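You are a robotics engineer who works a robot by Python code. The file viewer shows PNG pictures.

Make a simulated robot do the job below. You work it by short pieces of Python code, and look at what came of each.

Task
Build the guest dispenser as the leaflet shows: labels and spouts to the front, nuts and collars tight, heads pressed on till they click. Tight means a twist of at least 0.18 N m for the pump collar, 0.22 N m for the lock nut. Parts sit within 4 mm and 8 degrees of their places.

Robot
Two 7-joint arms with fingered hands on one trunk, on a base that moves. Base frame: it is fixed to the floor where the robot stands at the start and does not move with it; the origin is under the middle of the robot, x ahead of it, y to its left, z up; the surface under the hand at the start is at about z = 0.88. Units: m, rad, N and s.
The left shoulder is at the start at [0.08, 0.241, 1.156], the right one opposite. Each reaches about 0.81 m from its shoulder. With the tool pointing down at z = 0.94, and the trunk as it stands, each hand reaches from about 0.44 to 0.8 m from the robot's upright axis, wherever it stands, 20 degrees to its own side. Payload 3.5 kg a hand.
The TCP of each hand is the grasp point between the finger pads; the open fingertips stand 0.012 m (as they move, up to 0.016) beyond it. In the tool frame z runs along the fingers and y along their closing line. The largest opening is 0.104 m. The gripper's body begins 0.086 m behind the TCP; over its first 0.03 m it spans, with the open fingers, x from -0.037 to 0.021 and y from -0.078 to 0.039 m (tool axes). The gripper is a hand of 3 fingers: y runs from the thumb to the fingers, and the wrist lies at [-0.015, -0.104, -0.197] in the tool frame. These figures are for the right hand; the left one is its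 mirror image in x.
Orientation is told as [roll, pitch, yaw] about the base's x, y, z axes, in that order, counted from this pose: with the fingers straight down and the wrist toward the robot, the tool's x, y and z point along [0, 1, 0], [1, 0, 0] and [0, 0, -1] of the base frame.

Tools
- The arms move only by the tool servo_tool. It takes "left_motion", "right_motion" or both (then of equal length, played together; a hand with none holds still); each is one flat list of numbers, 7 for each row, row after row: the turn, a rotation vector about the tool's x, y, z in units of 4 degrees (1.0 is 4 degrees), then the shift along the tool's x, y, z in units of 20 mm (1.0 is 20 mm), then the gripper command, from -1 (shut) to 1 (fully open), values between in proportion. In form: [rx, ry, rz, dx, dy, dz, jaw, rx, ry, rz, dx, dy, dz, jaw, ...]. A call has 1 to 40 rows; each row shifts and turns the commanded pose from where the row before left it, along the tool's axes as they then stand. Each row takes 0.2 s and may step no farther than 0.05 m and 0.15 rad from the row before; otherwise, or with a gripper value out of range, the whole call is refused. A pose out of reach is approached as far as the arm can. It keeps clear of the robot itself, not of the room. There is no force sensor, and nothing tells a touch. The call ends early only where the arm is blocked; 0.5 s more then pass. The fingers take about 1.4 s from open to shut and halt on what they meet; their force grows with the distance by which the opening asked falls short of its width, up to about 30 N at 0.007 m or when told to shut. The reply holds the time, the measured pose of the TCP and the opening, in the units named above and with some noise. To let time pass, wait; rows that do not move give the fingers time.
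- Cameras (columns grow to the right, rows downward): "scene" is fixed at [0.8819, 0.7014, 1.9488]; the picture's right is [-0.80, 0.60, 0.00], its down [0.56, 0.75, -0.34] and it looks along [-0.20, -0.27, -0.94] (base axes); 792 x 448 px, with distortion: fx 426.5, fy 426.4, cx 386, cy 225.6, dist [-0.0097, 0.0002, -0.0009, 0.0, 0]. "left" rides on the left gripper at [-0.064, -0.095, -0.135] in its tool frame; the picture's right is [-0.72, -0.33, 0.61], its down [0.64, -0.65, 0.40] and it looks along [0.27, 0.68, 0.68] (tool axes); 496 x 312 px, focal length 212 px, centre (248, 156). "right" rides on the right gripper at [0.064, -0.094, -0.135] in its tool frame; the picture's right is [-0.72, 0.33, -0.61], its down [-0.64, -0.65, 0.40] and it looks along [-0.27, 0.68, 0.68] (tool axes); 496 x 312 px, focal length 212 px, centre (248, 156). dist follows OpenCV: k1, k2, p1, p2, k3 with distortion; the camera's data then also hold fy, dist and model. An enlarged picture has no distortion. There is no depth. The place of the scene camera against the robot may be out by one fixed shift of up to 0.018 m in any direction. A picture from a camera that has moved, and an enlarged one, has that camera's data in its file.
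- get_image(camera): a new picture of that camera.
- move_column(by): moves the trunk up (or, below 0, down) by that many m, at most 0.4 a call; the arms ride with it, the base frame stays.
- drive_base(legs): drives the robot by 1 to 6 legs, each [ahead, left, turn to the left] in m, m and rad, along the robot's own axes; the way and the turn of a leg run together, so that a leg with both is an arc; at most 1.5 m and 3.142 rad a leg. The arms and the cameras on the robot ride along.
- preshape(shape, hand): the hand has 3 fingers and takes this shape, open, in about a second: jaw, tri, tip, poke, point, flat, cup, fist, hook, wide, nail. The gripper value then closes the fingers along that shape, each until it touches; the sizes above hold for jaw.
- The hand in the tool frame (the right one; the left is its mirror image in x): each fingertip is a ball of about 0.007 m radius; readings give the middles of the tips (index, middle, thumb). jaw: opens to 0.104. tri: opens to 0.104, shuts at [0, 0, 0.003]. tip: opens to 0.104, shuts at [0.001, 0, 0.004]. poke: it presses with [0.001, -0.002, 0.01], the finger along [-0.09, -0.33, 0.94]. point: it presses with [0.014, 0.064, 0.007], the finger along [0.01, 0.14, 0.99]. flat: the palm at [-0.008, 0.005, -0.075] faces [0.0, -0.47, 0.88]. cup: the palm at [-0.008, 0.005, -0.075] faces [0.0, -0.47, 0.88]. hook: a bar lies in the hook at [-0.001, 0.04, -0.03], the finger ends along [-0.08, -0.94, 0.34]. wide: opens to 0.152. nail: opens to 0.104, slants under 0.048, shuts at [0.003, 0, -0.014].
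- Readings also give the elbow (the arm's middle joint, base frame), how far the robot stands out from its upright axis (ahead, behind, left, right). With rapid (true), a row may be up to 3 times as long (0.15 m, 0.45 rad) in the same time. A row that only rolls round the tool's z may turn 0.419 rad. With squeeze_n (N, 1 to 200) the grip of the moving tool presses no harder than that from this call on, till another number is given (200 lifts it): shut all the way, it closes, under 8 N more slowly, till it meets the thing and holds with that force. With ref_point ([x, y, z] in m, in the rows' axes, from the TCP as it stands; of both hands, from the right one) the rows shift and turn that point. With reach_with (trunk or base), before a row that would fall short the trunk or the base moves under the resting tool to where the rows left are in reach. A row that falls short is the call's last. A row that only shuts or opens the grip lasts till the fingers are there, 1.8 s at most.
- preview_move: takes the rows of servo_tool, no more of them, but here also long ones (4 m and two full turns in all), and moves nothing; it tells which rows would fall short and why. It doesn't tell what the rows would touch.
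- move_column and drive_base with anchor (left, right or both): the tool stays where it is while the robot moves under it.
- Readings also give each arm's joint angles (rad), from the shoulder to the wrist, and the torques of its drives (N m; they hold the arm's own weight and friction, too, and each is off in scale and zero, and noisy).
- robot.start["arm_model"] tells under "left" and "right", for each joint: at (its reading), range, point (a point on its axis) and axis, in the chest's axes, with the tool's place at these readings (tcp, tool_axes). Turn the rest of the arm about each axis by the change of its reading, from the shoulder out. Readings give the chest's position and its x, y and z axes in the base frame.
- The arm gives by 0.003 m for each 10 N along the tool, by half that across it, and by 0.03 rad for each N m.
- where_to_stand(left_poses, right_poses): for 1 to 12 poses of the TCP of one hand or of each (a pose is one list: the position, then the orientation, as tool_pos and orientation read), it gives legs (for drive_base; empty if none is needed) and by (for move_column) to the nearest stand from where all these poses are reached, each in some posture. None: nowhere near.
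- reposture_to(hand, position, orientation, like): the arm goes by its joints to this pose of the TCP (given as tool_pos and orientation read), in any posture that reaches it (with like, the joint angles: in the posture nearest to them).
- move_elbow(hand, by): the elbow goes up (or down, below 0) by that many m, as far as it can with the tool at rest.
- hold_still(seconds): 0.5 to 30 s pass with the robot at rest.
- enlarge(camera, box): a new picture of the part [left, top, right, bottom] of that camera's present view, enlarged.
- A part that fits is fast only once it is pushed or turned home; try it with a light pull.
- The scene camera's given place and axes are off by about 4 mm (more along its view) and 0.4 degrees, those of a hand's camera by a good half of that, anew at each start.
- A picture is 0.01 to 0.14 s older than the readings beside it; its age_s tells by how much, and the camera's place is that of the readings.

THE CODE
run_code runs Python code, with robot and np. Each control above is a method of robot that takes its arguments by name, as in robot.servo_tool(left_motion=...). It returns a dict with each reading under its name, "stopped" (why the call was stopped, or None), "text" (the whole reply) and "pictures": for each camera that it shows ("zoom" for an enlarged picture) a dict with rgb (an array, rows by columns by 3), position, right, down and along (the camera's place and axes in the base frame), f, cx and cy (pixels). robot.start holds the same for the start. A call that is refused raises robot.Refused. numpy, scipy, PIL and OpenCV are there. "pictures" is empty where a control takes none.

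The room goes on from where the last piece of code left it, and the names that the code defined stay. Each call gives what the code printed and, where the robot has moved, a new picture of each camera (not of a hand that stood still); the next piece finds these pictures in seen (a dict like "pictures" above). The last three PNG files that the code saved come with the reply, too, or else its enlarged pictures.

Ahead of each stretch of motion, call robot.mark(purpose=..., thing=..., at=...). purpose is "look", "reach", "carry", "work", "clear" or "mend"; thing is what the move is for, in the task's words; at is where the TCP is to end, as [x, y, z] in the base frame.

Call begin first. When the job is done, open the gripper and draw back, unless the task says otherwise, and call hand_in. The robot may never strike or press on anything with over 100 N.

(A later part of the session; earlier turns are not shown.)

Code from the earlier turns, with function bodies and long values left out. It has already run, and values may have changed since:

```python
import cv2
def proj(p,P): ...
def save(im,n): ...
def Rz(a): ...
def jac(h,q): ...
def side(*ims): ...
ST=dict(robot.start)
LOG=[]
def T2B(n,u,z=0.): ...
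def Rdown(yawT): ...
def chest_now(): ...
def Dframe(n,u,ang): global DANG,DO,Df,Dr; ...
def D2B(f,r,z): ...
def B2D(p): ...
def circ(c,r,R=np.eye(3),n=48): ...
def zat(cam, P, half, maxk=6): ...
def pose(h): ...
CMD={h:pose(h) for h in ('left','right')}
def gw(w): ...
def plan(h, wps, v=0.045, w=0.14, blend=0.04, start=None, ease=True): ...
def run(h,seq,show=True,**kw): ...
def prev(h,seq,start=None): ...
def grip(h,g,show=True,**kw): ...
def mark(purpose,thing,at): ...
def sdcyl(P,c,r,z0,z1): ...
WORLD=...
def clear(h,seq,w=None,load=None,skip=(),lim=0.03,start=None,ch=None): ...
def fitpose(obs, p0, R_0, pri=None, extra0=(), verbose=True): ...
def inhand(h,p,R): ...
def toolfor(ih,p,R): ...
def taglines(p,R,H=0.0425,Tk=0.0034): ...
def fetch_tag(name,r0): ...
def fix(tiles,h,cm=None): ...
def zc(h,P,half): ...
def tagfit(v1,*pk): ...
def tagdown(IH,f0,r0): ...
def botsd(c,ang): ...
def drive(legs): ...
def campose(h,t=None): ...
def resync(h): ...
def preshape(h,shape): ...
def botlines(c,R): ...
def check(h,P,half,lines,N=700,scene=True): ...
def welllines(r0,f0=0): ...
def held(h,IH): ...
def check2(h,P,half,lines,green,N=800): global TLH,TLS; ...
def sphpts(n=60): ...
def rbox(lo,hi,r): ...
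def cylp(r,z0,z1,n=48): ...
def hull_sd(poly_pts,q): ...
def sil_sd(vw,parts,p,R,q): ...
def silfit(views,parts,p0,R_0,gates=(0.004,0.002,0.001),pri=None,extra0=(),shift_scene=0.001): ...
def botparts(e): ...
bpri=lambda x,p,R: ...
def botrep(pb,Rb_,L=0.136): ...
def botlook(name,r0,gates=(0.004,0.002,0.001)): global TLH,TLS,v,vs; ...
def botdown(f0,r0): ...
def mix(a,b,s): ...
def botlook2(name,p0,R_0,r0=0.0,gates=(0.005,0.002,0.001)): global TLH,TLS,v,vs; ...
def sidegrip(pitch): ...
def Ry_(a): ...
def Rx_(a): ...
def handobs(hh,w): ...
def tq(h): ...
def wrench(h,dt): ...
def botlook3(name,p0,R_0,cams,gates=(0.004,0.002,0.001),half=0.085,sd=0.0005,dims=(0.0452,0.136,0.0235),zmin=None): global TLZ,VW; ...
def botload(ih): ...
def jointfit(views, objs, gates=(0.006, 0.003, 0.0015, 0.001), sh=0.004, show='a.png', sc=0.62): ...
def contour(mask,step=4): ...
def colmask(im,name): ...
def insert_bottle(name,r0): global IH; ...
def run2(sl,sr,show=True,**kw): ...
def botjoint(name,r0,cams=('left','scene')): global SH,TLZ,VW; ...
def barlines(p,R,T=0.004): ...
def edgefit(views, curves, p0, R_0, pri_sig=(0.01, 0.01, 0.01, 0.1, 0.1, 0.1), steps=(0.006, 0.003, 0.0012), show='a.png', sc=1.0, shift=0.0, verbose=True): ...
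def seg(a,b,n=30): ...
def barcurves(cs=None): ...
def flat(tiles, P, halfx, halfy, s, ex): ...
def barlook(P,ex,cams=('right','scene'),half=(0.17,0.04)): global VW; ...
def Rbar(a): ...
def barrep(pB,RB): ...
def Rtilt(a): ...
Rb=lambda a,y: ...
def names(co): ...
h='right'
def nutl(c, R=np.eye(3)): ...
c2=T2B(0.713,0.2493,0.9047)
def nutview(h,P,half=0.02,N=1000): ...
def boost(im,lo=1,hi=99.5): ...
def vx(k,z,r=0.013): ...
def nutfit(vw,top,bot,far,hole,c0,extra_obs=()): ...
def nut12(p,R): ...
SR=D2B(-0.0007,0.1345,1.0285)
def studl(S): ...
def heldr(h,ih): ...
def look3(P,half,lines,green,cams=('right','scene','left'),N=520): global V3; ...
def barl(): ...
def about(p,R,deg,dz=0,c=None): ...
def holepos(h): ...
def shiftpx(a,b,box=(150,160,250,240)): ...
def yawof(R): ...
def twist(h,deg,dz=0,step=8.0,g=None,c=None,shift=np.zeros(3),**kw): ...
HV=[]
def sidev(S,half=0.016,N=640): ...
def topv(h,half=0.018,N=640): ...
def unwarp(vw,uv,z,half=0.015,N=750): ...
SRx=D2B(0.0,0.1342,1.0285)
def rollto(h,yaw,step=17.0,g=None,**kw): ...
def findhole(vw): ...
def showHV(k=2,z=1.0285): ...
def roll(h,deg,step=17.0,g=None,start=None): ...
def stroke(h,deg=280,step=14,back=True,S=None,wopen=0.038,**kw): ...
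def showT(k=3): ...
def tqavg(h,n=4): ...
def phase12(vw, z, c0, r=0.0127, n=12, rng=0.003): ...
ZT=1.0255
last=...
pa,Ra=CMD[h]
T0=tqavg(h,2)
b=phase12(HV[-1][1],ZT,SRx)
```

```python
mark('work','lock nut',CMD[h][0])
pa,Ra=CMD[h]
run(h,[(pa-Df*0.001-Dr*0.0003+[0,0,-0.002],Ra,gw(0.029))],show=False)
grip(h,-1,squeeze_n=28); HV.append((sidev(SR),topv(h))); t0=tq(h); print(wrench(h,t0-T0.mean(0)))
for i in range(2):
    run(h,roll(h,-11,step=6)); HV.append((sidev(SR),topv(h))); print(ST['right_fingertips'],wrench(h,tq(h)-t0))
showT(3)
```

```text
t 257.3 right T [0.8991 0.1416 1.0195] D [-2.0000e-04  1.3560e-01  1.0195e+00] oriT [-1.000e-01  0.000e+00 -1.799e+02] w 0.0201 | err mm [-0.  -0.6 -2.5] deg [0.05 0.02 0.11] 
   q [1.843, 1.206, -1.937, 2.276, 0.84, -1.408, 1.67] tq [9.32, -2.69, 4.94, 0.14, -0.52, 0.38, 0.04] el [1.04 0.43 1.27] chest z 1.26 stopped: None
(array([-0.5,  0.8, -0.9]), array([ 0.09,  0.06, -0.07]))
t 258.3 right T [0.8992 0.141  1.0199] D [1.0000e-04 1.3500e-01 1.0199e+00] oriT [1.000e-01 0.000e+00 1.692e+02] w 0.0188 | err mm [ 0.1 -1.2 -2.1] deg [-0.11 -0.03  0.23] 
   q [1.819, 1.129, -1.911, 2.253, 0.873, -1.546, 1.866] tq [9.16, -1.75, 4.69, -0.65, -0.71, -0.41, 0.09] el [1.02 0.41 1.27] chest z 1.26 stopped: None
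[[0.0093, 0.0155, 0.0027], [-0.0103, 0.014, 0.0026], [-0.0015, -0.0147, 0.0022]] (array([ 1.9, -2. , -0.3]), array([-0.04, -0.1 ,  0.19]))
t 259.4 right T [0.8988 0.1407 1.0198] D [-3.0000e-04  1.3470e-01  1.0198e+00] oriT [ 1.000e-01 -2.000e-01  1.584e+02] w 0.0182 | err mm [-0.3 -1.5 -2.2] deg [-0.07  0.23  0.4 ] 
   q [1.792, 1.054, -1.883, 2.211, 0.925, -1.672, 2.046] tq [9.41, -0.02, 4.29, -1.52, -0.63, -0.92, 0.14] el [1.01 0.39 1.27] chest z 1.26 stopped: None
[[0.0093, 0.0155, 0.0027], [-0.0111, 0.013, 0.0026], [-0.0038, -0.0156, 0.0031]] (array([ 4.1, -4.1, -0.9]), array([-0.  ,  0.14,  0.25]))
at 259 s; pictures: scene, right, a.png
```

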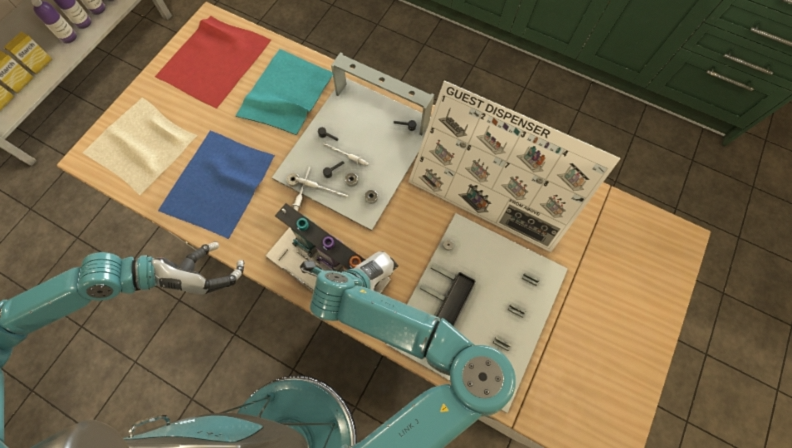

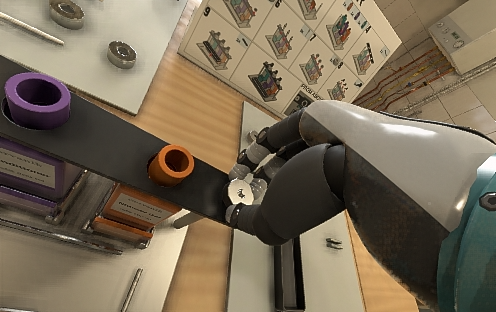

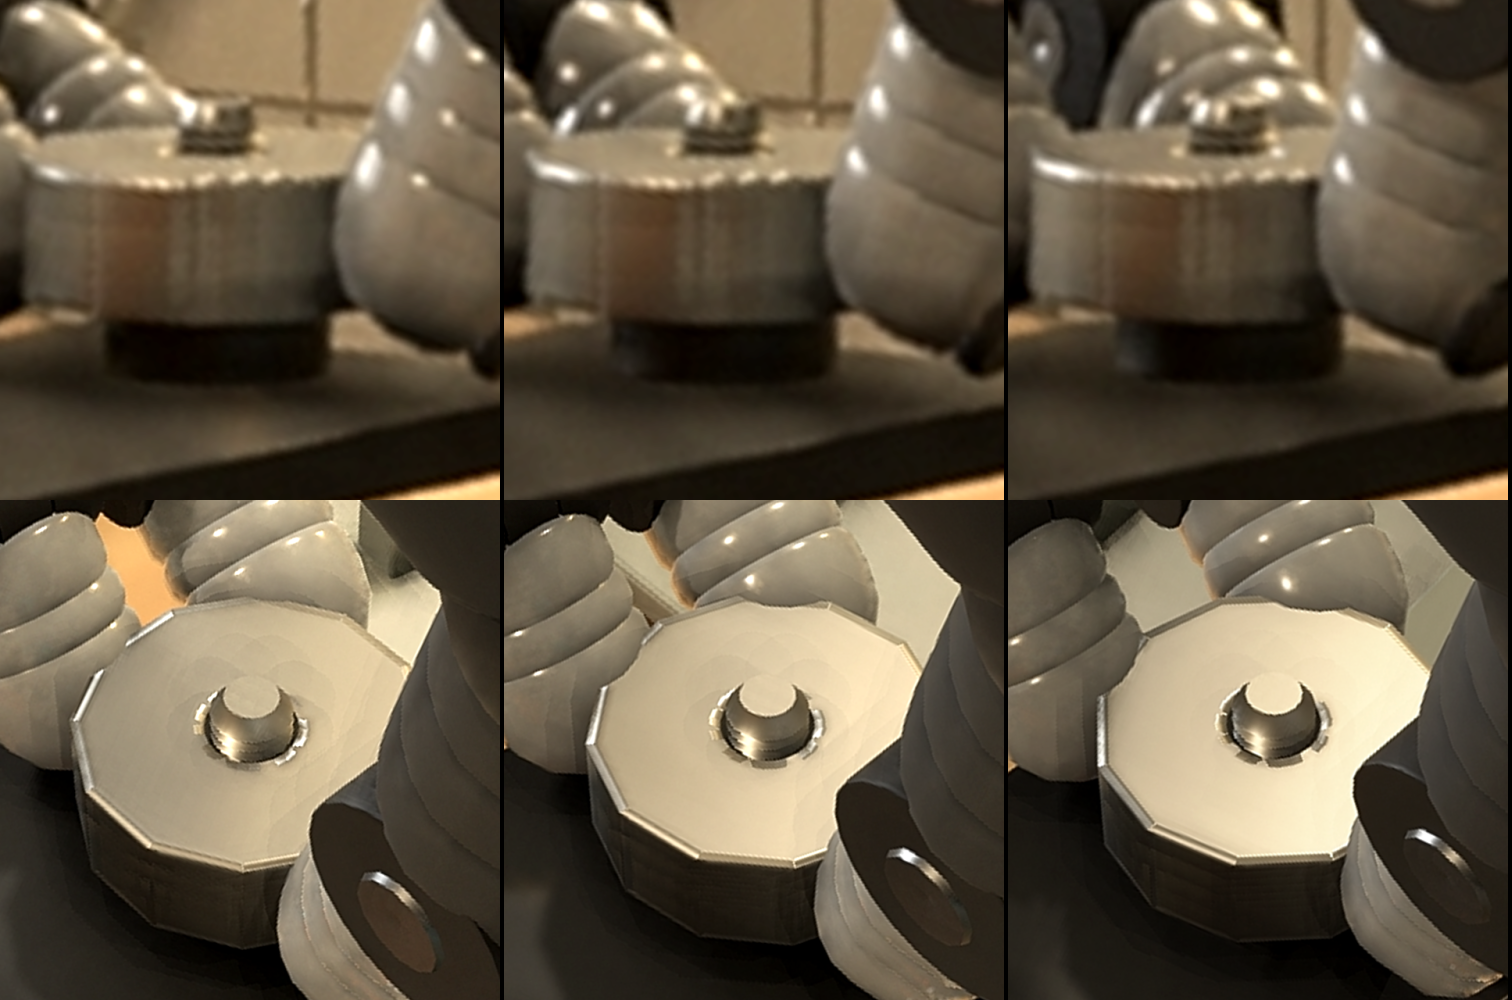

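```python
mark('work','lock nut',CMD[h][0])
run(h,roll(h,-12,step=7)); print(ST['right_fingertips'])
T1=tqavg(h,4); print(T1); HV.append((sidev(SR),topv(h)))
mark('clear','lock nut',CMD[h][0])
run(h,[(*CMD[h],gw(0.034))]); T2=tqavg(h,4); print(T2)
def wrench2(h,dt,P=None,sig=(0.35,0.6,0.25,0.3,0.1,0.1,0.03),tl=0.15):
    ch=chest_now(); p,R,J,_=jac(h,np.array(ST[h+'_joint angles'])); W=np.diag(1/np.array(sig))
    A=W@(-J.T); H=A.T@A+np.diag([1e-4]*3+[1/tl**2]*2+[0.01]); w=np.linalg.solve(H,A.T@W@dt); C=np.linalg.inv(H)
    print('F',(ch[1]@w[:3]).round(1),'M',(ch[1]@w[3:]).round(3),'sd',np.sqrt(np.diag(C)).round(2),'res',(dt+J.T@w).round(2))
wrench2(h,T1.mean(0)-T2.mean(0)); wrench2(h,T1[0]-T2.mean(0))
HV.append((sidev(SR),topv(h))); print(phase12(HV[-1][1],ZT,SRx)[:2]); showT(3)
```

```text
t 260.4 right T [0.9016 0.1456 1.02  ] D [0.0018 0.1399 1.02  ] oriT [-5.000e-01 -1.000e-01  1.463e+02] w 0.0172 | err mm [ 2.5  3.4 -2. ] deg [ 0.46 -0.02  0.3 ] 
   q [1.803, 0.986, -1.887, 2.154, 1.026, -1.775, 2.231] tq [11.3, -2.69, 5.95, -2.45, -1.37, 0.33, 0.4] el [1.   0.37 1.27] chest z 1.2601 stopped: None
[[0.008, 0.0174, 0.0026], [-0.0088, 0.008, 0.0009], [-0.0021, -0.0139, 0.0017]]
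[[11.3  -2.69  5.95 -2.45 -1.37  0.33  0.4 ]
 [11.82 -2.65  5.6  -2.26 -1.36  0.29  0.35]
 [11.78 -2.48  6.17 -2.23 -1.49  0.64  0.44]
 [12.01 -2.77  6.03 -2.42 -1.57  0.65  0.44]]
t 263.2 right T [0.8985 0.1422 1.0192] D [-8.0000e-04  1.3610e-01  1.0192e+00] oriT [ -0.3   0.  146.3] w 0.0353 | err mm [-0.6 -0.  -2.8] deg [ 0.28 -0.05  0.3 ] 
   q [1.805, 0.979, -1.885, 2.145, 1.026, -1.773, 2.231] tq [10.38, -1.66, 4.48, 0.0, -0.39, -0.25, -0.01] el [1.01 0.37 1.28] chest z 1.2591 stopped: None
[[ 1.038e+01 -1.660e+00  4.480e+00  0.000e+00 -3.900e-01 -2.500e-01
  -1.000e-02]
 [ 1.029e+01 -1.210e+00  4.510e+00 -1.600e-01 -3.800e-01 -3.300e-01
  -4.000e-02]
 [ 1.027e+01 -1.500e+00  4.380e+00 -2.300e-01 -3.900e-01 -3.500e-01
  -2.000e-02]
 [ 1.035e+01 -1.820e+00  4.550e+00 -2.500e-01 -3.800e-01 -3.200e-01
  -5.000e-02]]
F [4.1 6.8 0.9] M [-0.138  0.136  0.314] sd [0.82 0.76 0.71 0.14 0.13 0.1 ] res [ 0.08 -0.45  0.13 -0.6   0.09  0.01 -0.01]
F [4.1 6.4 1. ] M [-0.174  0.132  0.352] sd [0.82 0.76 0.71 0.14 0.13 0.1 ] res [-0.22 -0.65  0.31 -0.68  0.09 -0.01 -0.01]
(np.float64(33.824299916549066), np.float64(17.0))
at 265 s; pictures: scene, right, a.png
```

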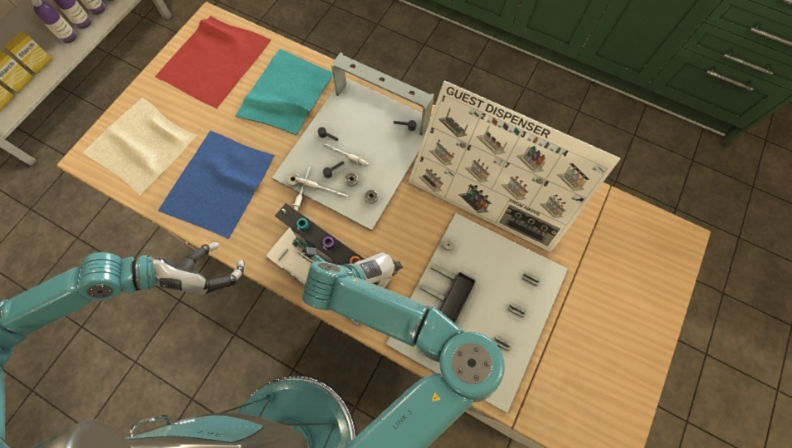

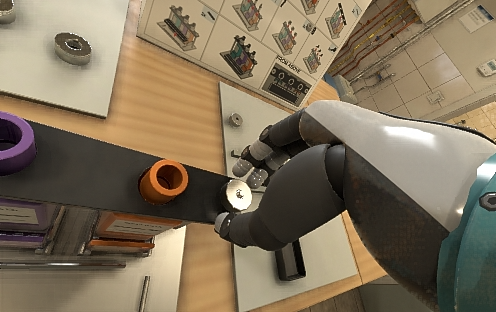

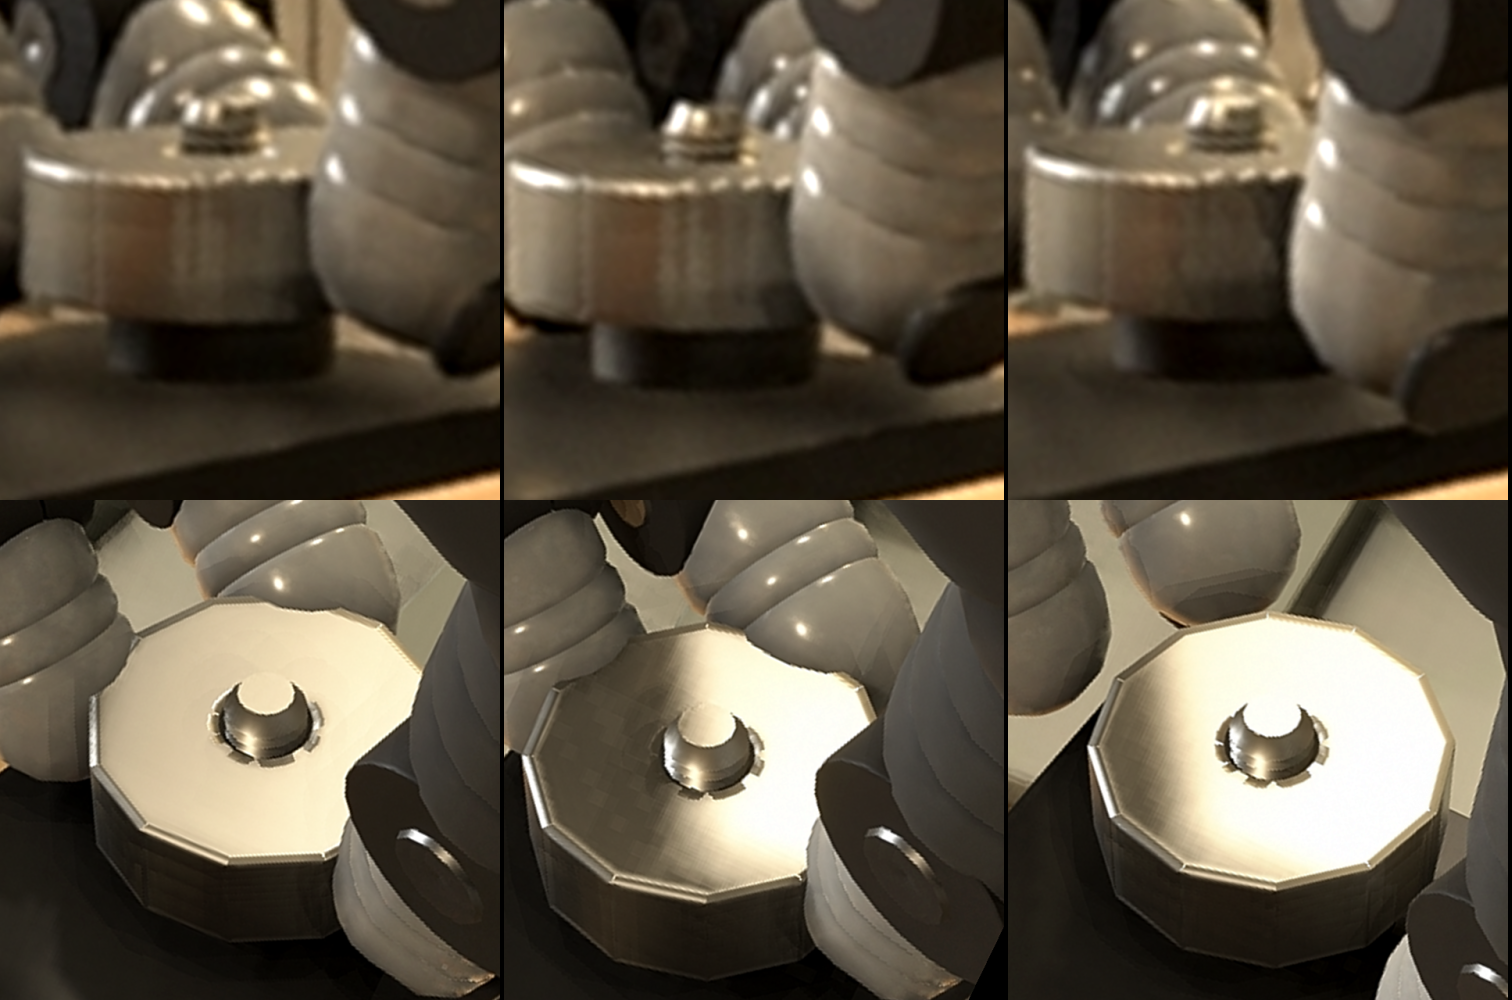

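```python
mark('work','lock nut',CMD[h][0])
pa,Ra=CMD[h]; R1=Rz(60)@Ra; pn=pa+[0,0,0.0012]+R1[:,0]*0.001
run(h,[(pn,Ra,gw(0.034))]+roll(h,60,step=18,g=gw(0.034),start=(pn,Ra)))
HV.append((sidev(SR),topv(h))); b=phase12(HV[-1][1],ZT,SRx); print(b[:2],'nut in tool',(CMD[h][1].T@(b[2]-CMD[h][0])).round(4))
run(h,[(*CMD[h],-1)]*4,squeeze_n=200); print(ST['right_fingertips'])
HV.append((sidev(SR),topv(h)))
run(h,roll(h,-18,step=7)); print(ST['right_fingertips']); T1=tqavg(h,2); print(T1)
HV.append((sidev(SR),topv(h))); showT(3)
```

```text
t 266.4 right T [0.8986 0.1399 1.0223] D [-4.0000e-04  1.3390e-01  1.0223e+00] oriT [-1.000e-01 -1.000e-01 -1.535e+02] w 0.0346 | err mm [-0.9 -1.4 -0.9] deg [0.03 0.12 0.53] 
   q [1.857, 1.356, -1.944, 2.251, 0.906, -1.056, 1.121] tq [7.65, -2.91, 5.2, 0.04, -0.26, 0.43, -0.08] el [1.07 0.46 1.27] chest z 1.2617 stopped: None
(np.float64(34.55324100804423), np.float64(19.0)) nut in tool [-0.0014  0.0004 -0.0023]
t 268.3 right T [0.8972 0.1413 1.0221] D [-0.002   0.135   1.0221] oriT [-1.00e-01 -3.00e-01 -1.54e+02] w 0.0108 | err mm [-2.4 -0.  -1.1] deg [-0.15  0.27  0.01] 
   q [1.855, 1.358, -1.944, 2.251, 0.901, -1.059, 1.129] tq [6.72, -2.98, 4.78, 2.02, 0.05, 0.57, -0.01] el [1.07 0.47 1.27] chest z 1.2617 stopped: None
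[[0.0104, 0.0132, 0.0037], [-0.0051, 0.0158, 0.0038], [-0.0001, -0.0165, 0.0029]]
t 269.6 right T [0.8964 0.1459 1.0208] D [-0.0034  0.1395  1.0208] oriT [ 1.00e-01 -2.00e-01 -1.72e+02] w 0.0122 | err mm [-3.1  4.6 -2.4] deg [-0.14  0.11 -0.04] 
   q [1.815, 1.267, -1.913, 2.283, 0.82, -1.309, 1.511] tq [8.75, -7.49, 5.79, 2.68, 0.04, 2.2, 0.32] el [1.05 0.45 1.27] chest z 1.2606 stopped: None
[[0.0097, 0.0169, 0.0051], [-0.0079, 0.01, 0.0022], [-0.0022, -0.0135, 0.0025]]
[[ 8.75 -7.49  5.79  2.68  0.04  2.2   0.32]
 [ 8.88 -8.27  6.22  3.65 -0.03  2.7   0.34]]
at 270 s; pictures: scene, right, a.png
```

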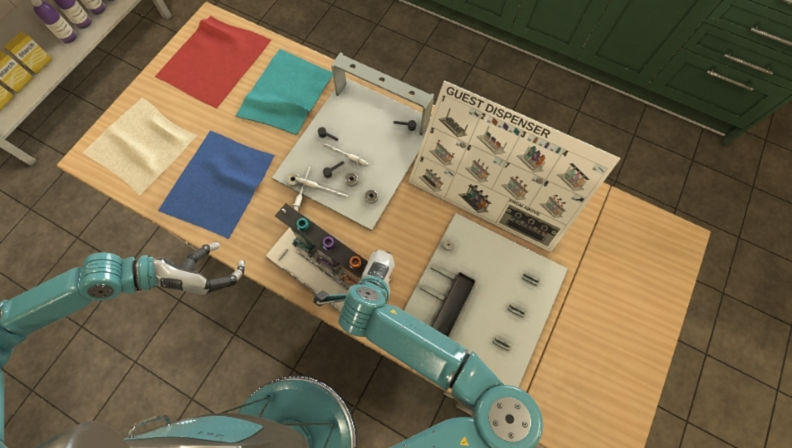

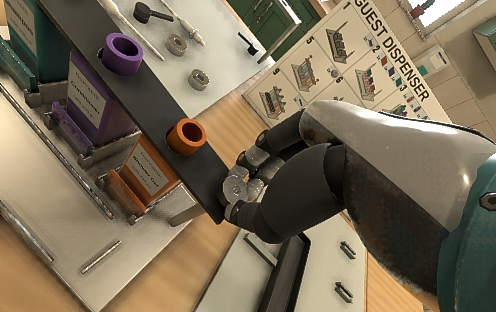

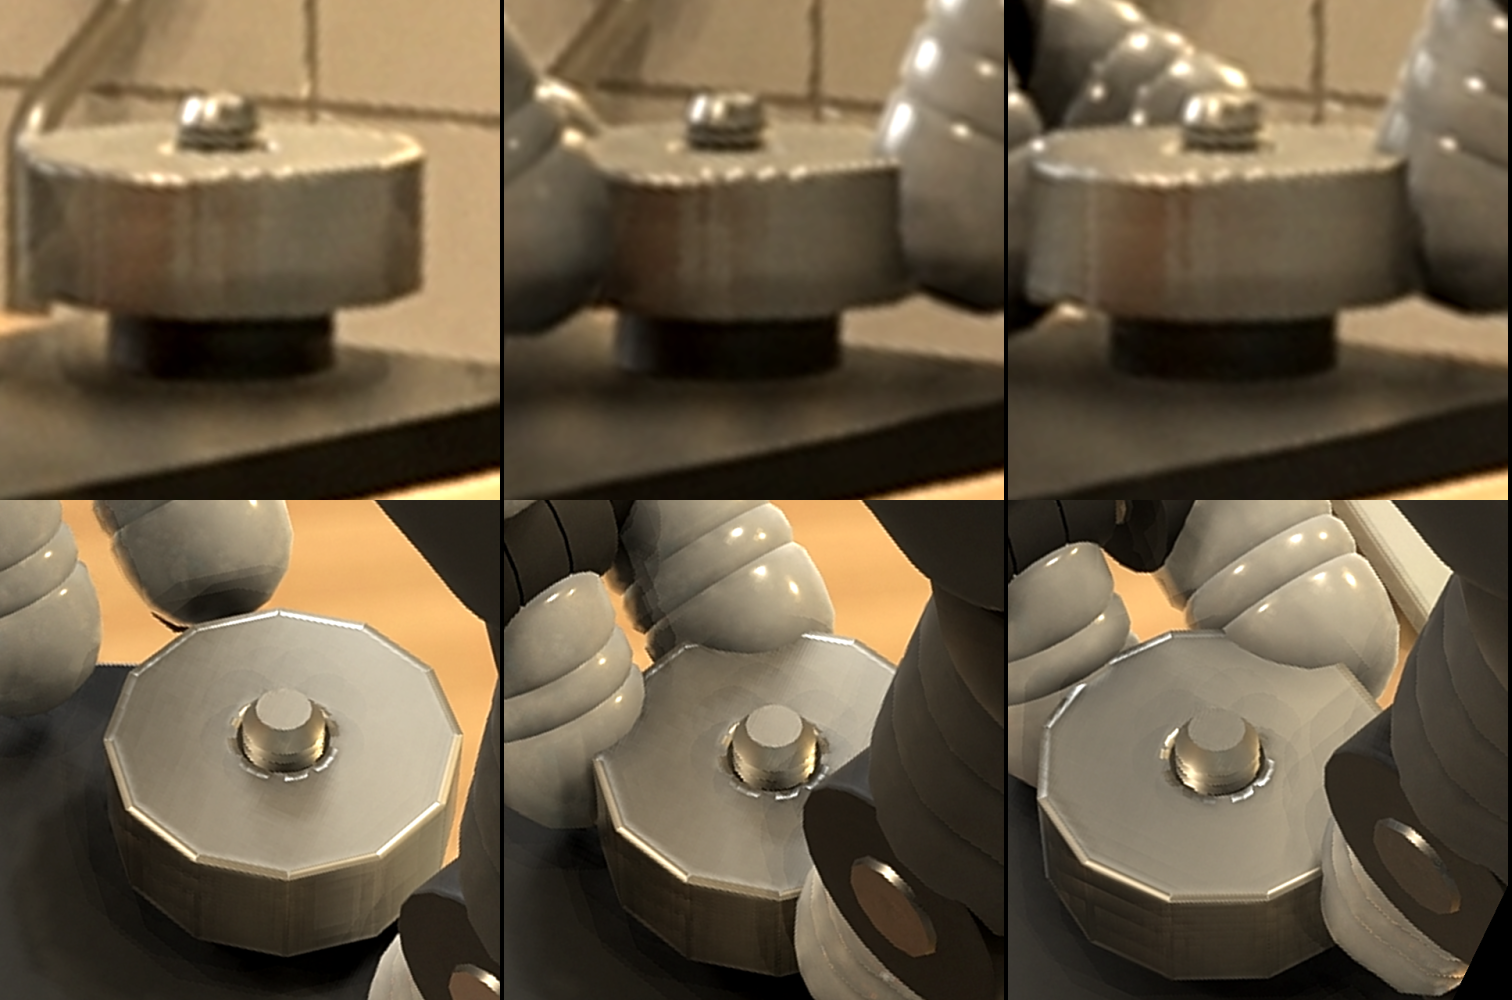

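```python
mark('clear','lock nut',CMD[h][0])
run(h,[(*CMD[h],gw(0.036))],squeeze_n=20); T2=tqavg(h,2); print(T2)
wrench2(h,T1[0]-T2.mean(0)); wrench2(h,T1[1]-T2.mean(0))
HV.append((sidev(SR),topv(h))); print(phase12(HV[-1][1],ZT,SRx)[:2])
a=boost(HV[-1][0]['rgb']); b_=boost(HV[-4][0]['rgb'])
fl=flat(zat('scene',D2B(0.02,0,0.95),0.2),D2B(0.0,0,1.011),0.17,0.04,0.00022,Dr)
save(np.vstack([side(a,b_)[:,:1284],fl['rgb'][:,:1284]]),'a.png')
```

```text
t 271.6 right T [0.9005 0.14   1.023 ] D [0.0015 0.1342 1.023 ] oriT [-1.000e-01 -2.000e-01 -1.717e+02] w 0.0376 | err mm [ 1.  -1.4 -0.2] deg [-0.04  0.18  0.31] 
   q [1.817, 1.258, -1.911, 2.285, 0.827, -1.309, 1.515] tq [8.5, -1.35, 4.84, -0.2, -0.43, 0.15, -0.05] el [1.04 0.44 1.27] chest z 1.2612 stopped: None
[[ 8.5  -1.35  4.84 -0.2  -0.43  0.15 -0.05]
 [ 8.06 -1.79  4.79  0.06 -0.43  0.13 -0.03]]
F [-7.2  8.4  0.8] M [-0.139 -0.173  0.152] sd [0.97 0.75 0.81 0.14 0.14 0.1 ] res [ 0.23 -2.11 -0.19  0.11 -0.04 -0.09  0.  ]
F [-8.9 10.   0.4] M [-0.099 -0.268  0.093] sd [0.97 0.75 0.81 0.14 0.14 0.1 ] res [ 0.07 -2.02 -0.23  0.39 -0.11 -0.11  0.  ]
(np.float64(32.37349009830022), np.float64(16.0))
at 272 s; pictures: scene, right, a.png
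```

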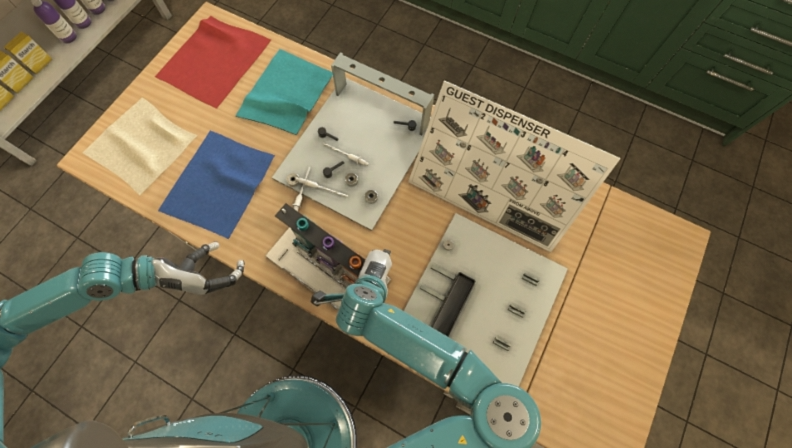

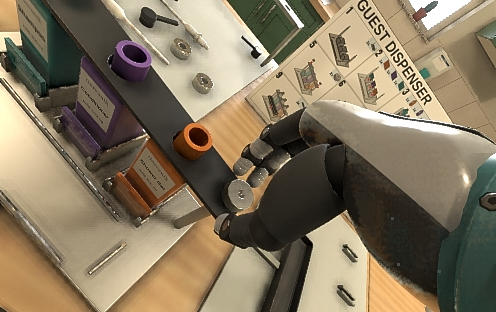

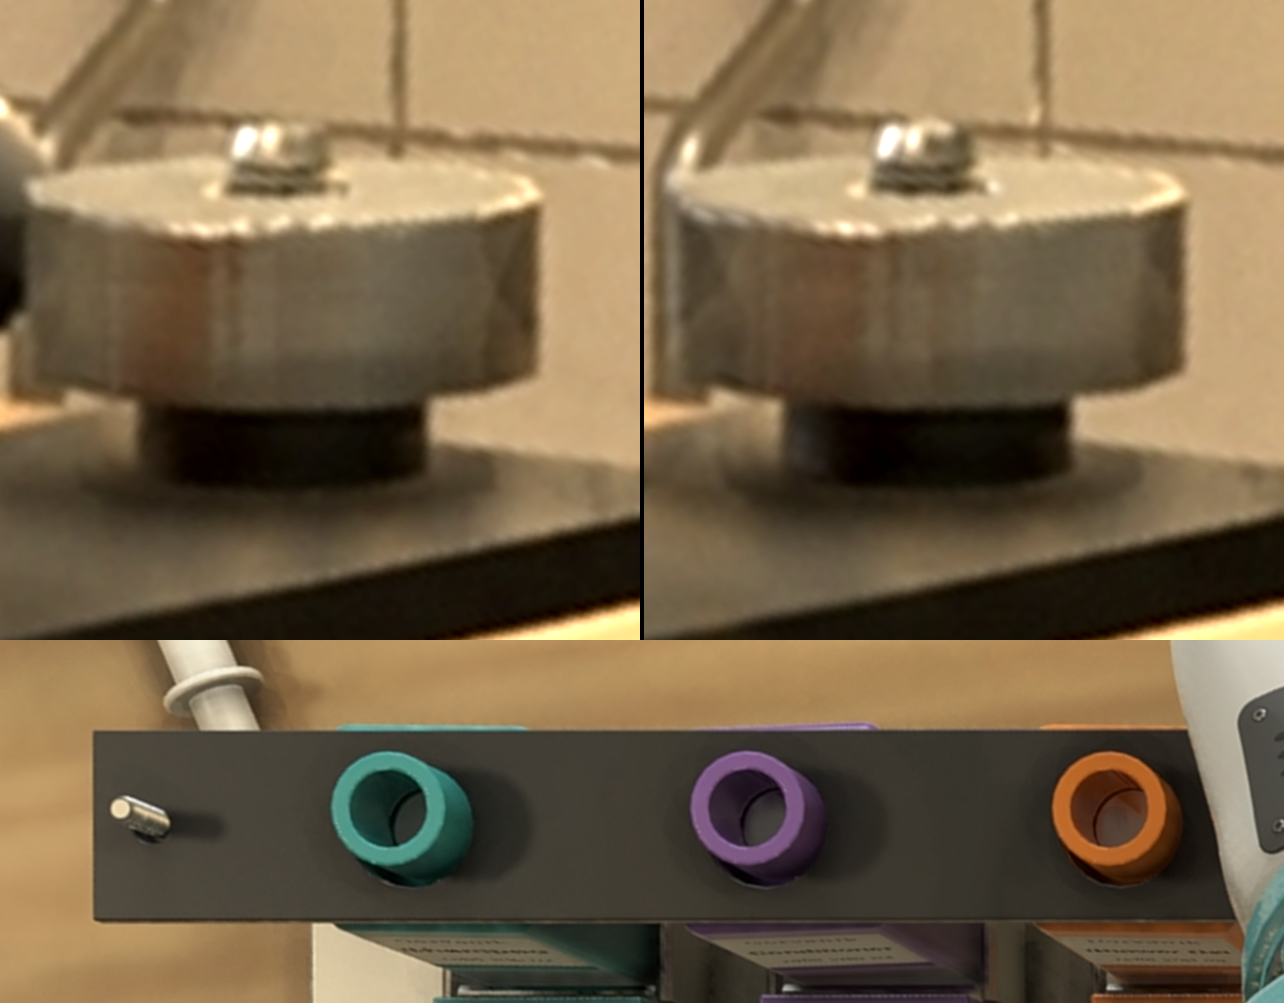

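```python
def mline(h,dt,q=None):
    # twist about the vertical from the three wrist joints alone (independent of the force at the TCP); + = hand turns the part clockwise
    q=np.array(ST[h+'_joint angles']) if q is None else q
    p,R,J,_=jac(h,q); Jw=J[:,4:]; ch=chest_now()
    # combination c of wrist joints with no linear TCP velocity
    U,S_,Vt=np.linalg.svd(Jw[:3]); c=Vt[-1]; w=ch[1]@Jw[3:]@c
    return float(c@dt[4:]/-w[2]),(c/-w[2]).round(2),S_.round(3)
print(mline(h,T1[0]-T2.mean(0)))
mark('work','lock nut',CMD[h][0])
B0=np.vstack([T2,tqavg(h,2)[1:]]).mean(0)
b=phase12(HV[-1][1],ZT,SRx); off=CMD[h][1].T@(b[2]-CMD[h][0]); print('nut in tool',off.round(4))
pa,Ra=CMD[h]; pn=pa+Ra@np.array([off[0]+0.0015,off[1]+0.0005,0.0005])
run(h,[(pn,Ra,gw(0.03))]+[(pn,Ra,-1)]*4,squeeze_n=200,show=False); REC=[]
for i in range(5):
    T_=tqavg(h,2); REC.append((T_.mean(0),np.array(ST[h+'_joint angles'])))
    print(i*4,'deg: twist %.2f'%mline(h,T_.mean(0)-B0)[0],[round(mline(h,x-B0)[0],2) for x in T_],'F',wrench(h,T_.mean(0)-B0)[0],ST['right_grip_width'],ST['right_fingertips'],(CMD[h][1].T@(pose(h)[0]-CMD[h][0])*1000).round(1))
    HV.append((sidev(SR),topv(h)))
    if i==3 or mline(h,T_.mean(0)-B0)[0]>0.36: break
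    pa,Ra=CMD[h]; run(h,[(pa+Ra[:,0]*0.0006,Rz(-4)@Ra,-1)],show=False)
showT(3)
```

```text
(0.05027852717531073, array([ 0.07, -0.18,  1.1 ]), array([0.226, 0.211, 0.   ]))
nut in tool [-0.0014  0.0021 -0.0023]
0 deg: twist -0.00 [-0.03, 0.03] F [-2.6  0.7 -0.1] 0.014 [[0.0097, 0.013, 0.0047], [-0.0101, 0.0122, 0.0032], [-0.0027, -0.0183, 0.0023]] [-0.2 -0.5  1.8]
4 deg: twist 0.17 [0.15, 0.2] F [-3.   2.7  0.4] 0.0138 [[0.0085, 0.012, 0.004], [-0.0118, 0.0108, 0.0032], [-0.0027, -0.0183, 0.0023]] [-1.  -0.4  1.8]
8 deg: twist 0.21 [0.21, 0.21] F [-5.6 12.2  1.9] 0.0141 [[0.0015, 0.0138, 0.0033], [-0.0096, 0.0062, 0.0009], [-0.0004, -0.0172, 0.0018]] [-5.9  0.1  1.3]
12 deg: twist 0.17 [0.2, 0.13] F [-9.1 21.1  4.3] 0.0115 [[0.0097, 0.0152, 0.0052], [-0.0106, 0.0044, -0.0011], [-0.0062, -0.0135, 0.0009]] [-8.1 -0.8  2.1]
at 279 s; pictures: scene, right, a.png
```

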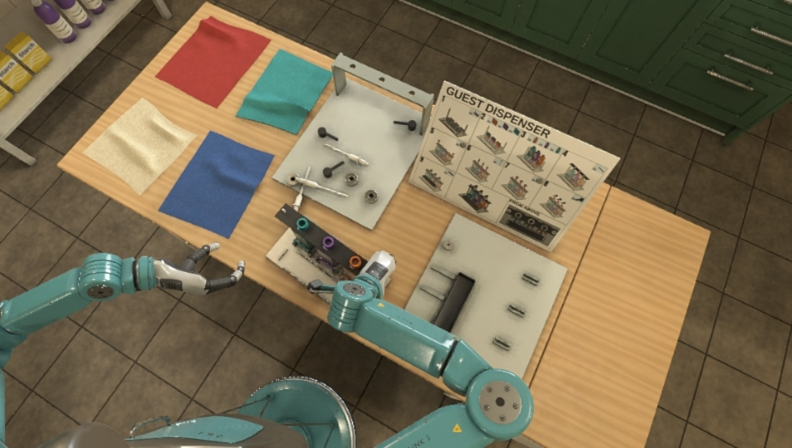

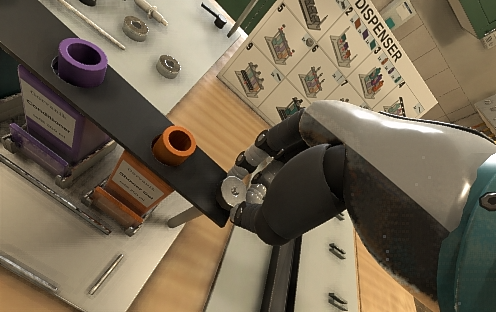

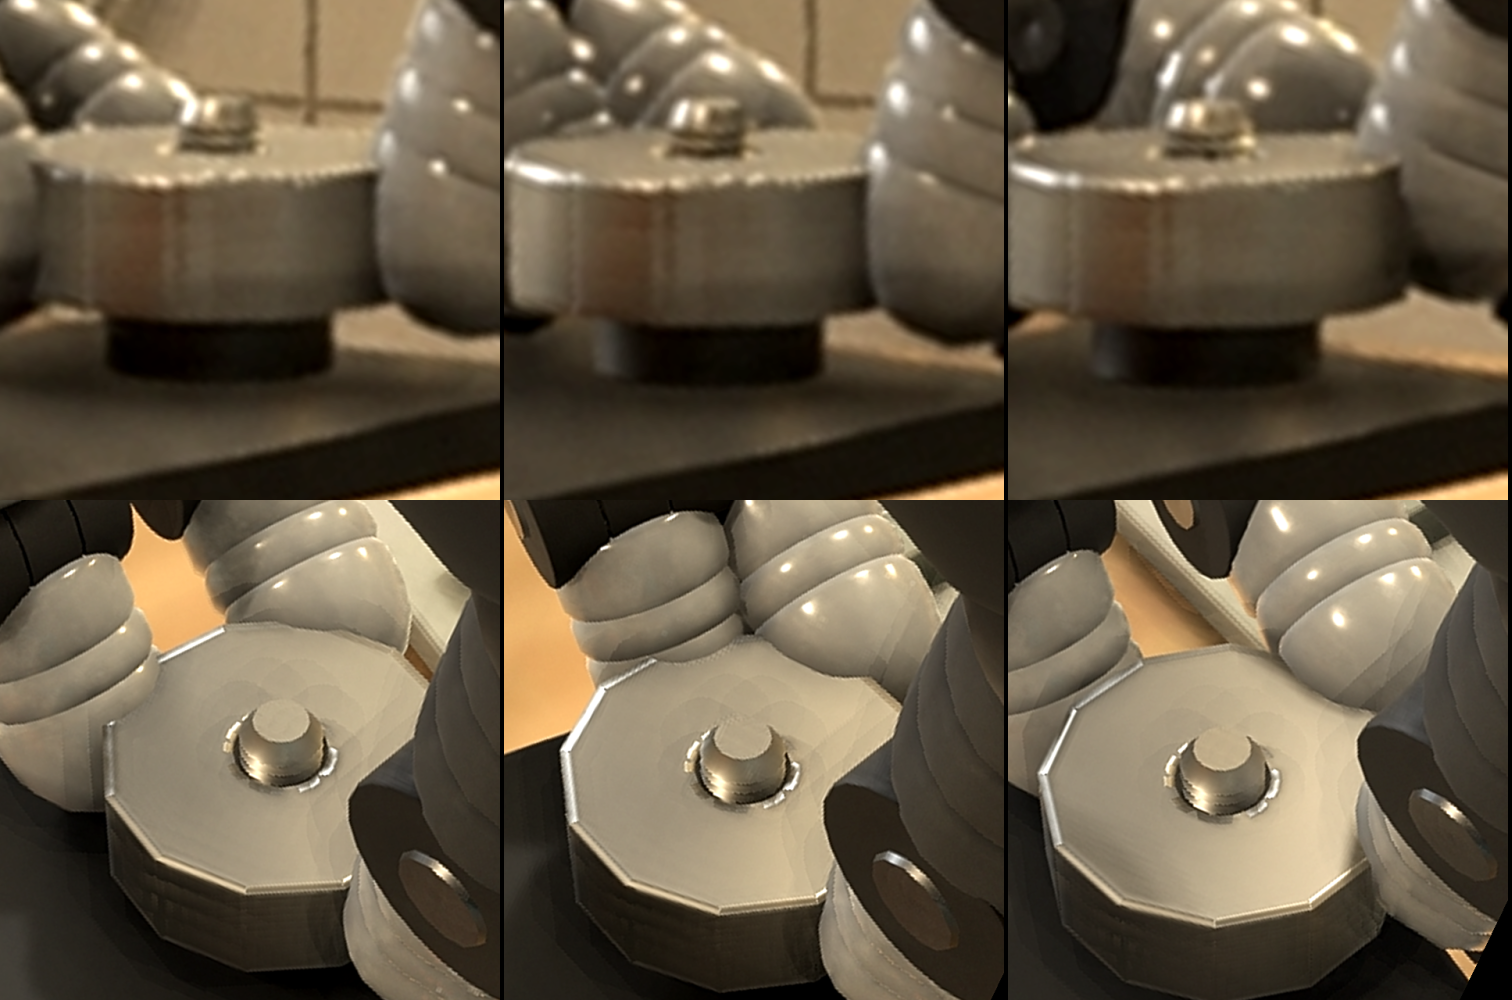

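```python
mark('clear','lock nut',CMD[h][0])
run(h,[(*CMD[h],gw(0.036))],squeeze_n=20); B1=tqavg(h,2).mean(0); print(B0,B1)
for i,(T_,q_) in enumerate(REC): print(i*4,round(mline(h,T_-(B0+(B1-B0)*i/3),q_)[0],2))
HV.append((sidev(SR),topv(h))); print(phase12(HV[-1][1],ZT,SRx)); showT(3)
print(len(LOG),type(LOG[-1]))
```

```text
t 280.7 right T [0.8978 0.1379 1.0208] D [-9.0000e-04  1.3180e-01  1.0208e+00] oriT [  0.2  -0.2 176.3] w 0.0371 | err mm [ 0.8 -1.2 -1.9] deg [-0.24  0.15  0.28] 
   q [1.847, 1.166, -1.943, 2.264, 0.848, -1.452, 1.752] tq [8.9, -1.38, 4.73, -0.24, -0.42, -0.05, -0.02] el [1.03 0.42 1.27] chest z 1.2607 stopped: None
[ 8.25       -1.86        4.76333333 -0.09       -0.42666667  0.13666667
 -0.02      ] [ 8.995 -1.71   4.725 -0.22  -0.425 -0.04  -0.025]
0 -0.0
4 0.16
8 0.19
12 0.14
(np.float64(34.51396802227066), np.float64(16.0), array([0.75765624, 0.50205212, 1.0255    ]))
144 <class 'dict'>
at 281 s; pictures: scene, right, a.png
```

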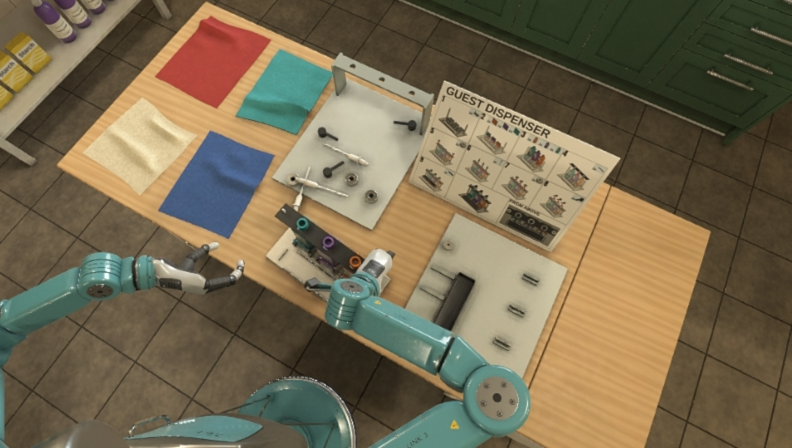

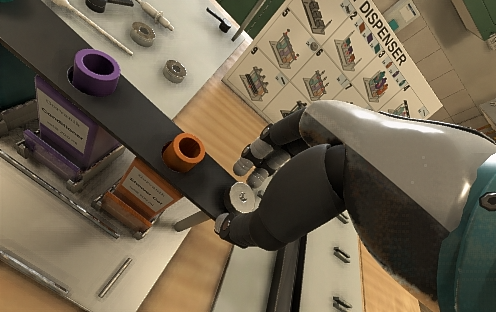

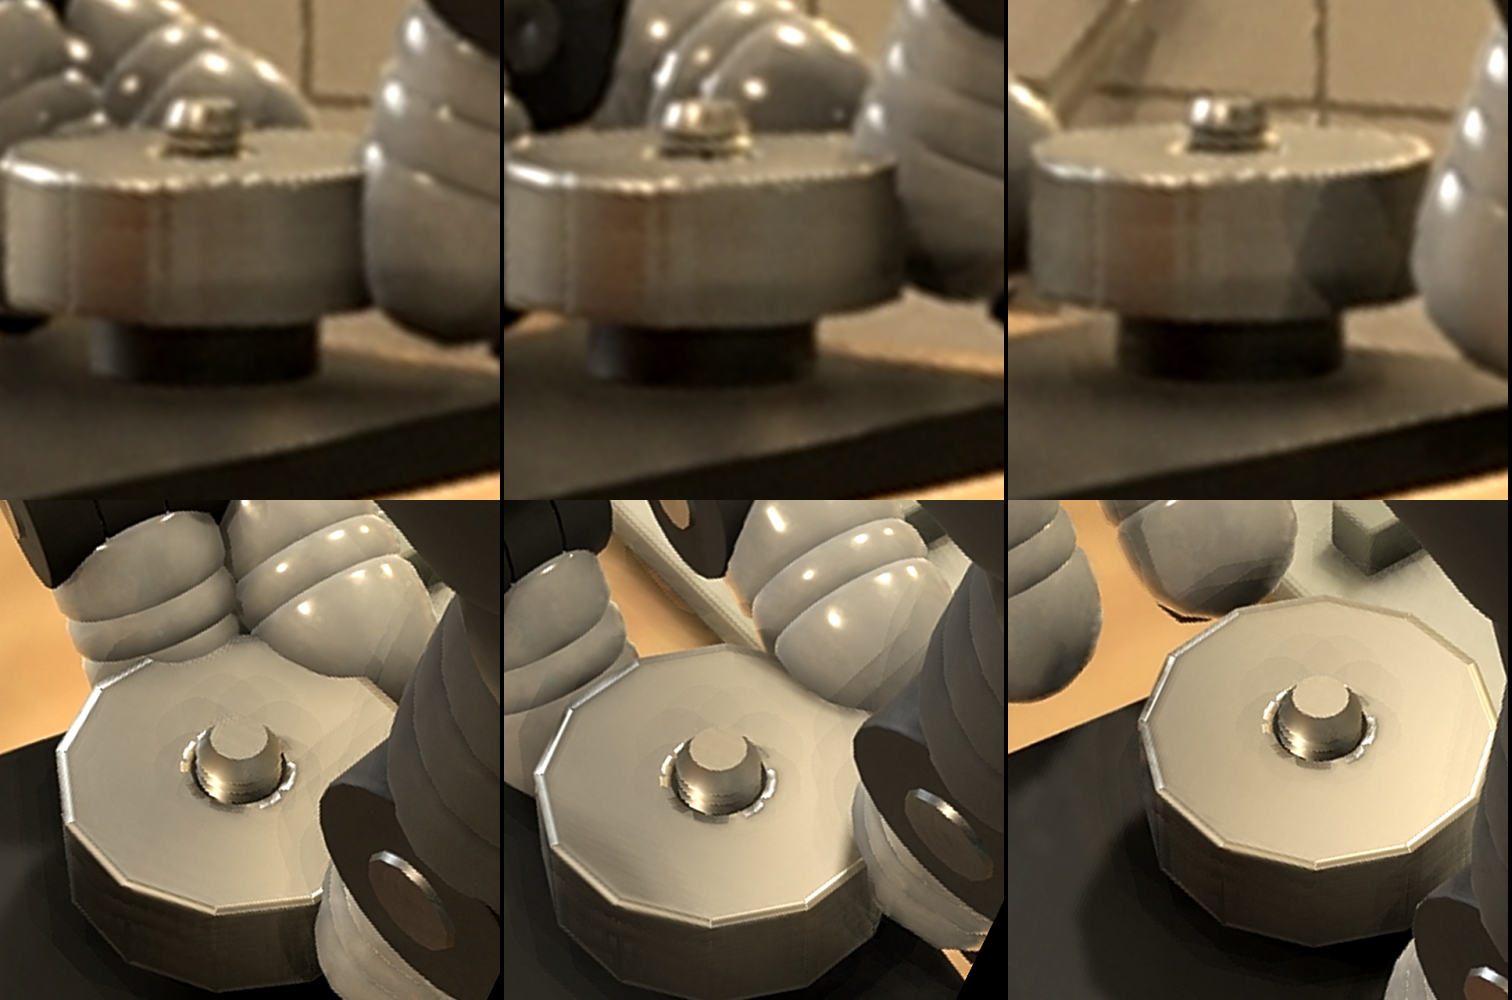

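```python
WORLD['nutR']=lambda P: sdcyl(P,SRx,0.013,1.011,1.0285)
pa,Ra=CMD[h]
Rg=Rdown(219); pg=c2+Rg@[0,0.001,0]; pg[2]=0.9035
s=plan(h,[(pa+[0,0,0.035],Ra,gw(0.040),0.02),(T2B(0.78,0.22,1.05),Rdown(200),gw(0.040)),(pg+[0,0,0.05],Rg,gw(0.040)),(pg+[0,0,0.02],Rg,gw(0.040),0.02)])
clear(h,s); prev(h,s)
mark('reach','lock nut',pg)
run(h,s)
look3(c2,0.04,lambda:nutl(c2),[circ(pose(h)[0]+pose(h)[1]@np.array(t),0.007) for t in ST['right_fingertips']],cams=('right','scene'),N=700)
```

```text
clear: {'table': (23, 11, 'z0.00'), 'postR': (11, 1, 'z0.00'), 'botorange': (27, 1, 'z0.00'), 'bar': (4, 1, 'z0.00'), 'nutR': (4, 1, 'z0.00')} wrist dist 0.30..0.52 rows 11
11 rows: every row is in reach
right fingertips at the last pose, as now bent (base frame): [[0.541, 0.494, 0.918], [0.525, 0.502, 0.918], [0.556, 0.544, 0.919]]
t 283.8 right T [0.7102 0.247  0.9211] D [-0.2013  0.2153  0.9211] oriT [ 2.000e-01  1.000e-01 -1.411e+02] w 0.0399 | err mm [-2.  -1.6 -2.4] deg [-0.03 -0.18 -0.1 ] 
   q [1.468, 1.124, -1.81, 1.096, 1.962, -0.555, -0.421] tq [11.02, 2.69, 4.25, -0.87, 0.06, 0.67, 0.06] el [1.02 0.41 1.23] chest z 1.2629 stopped: None
at 284 s; pictures: scene, right, a.png
```

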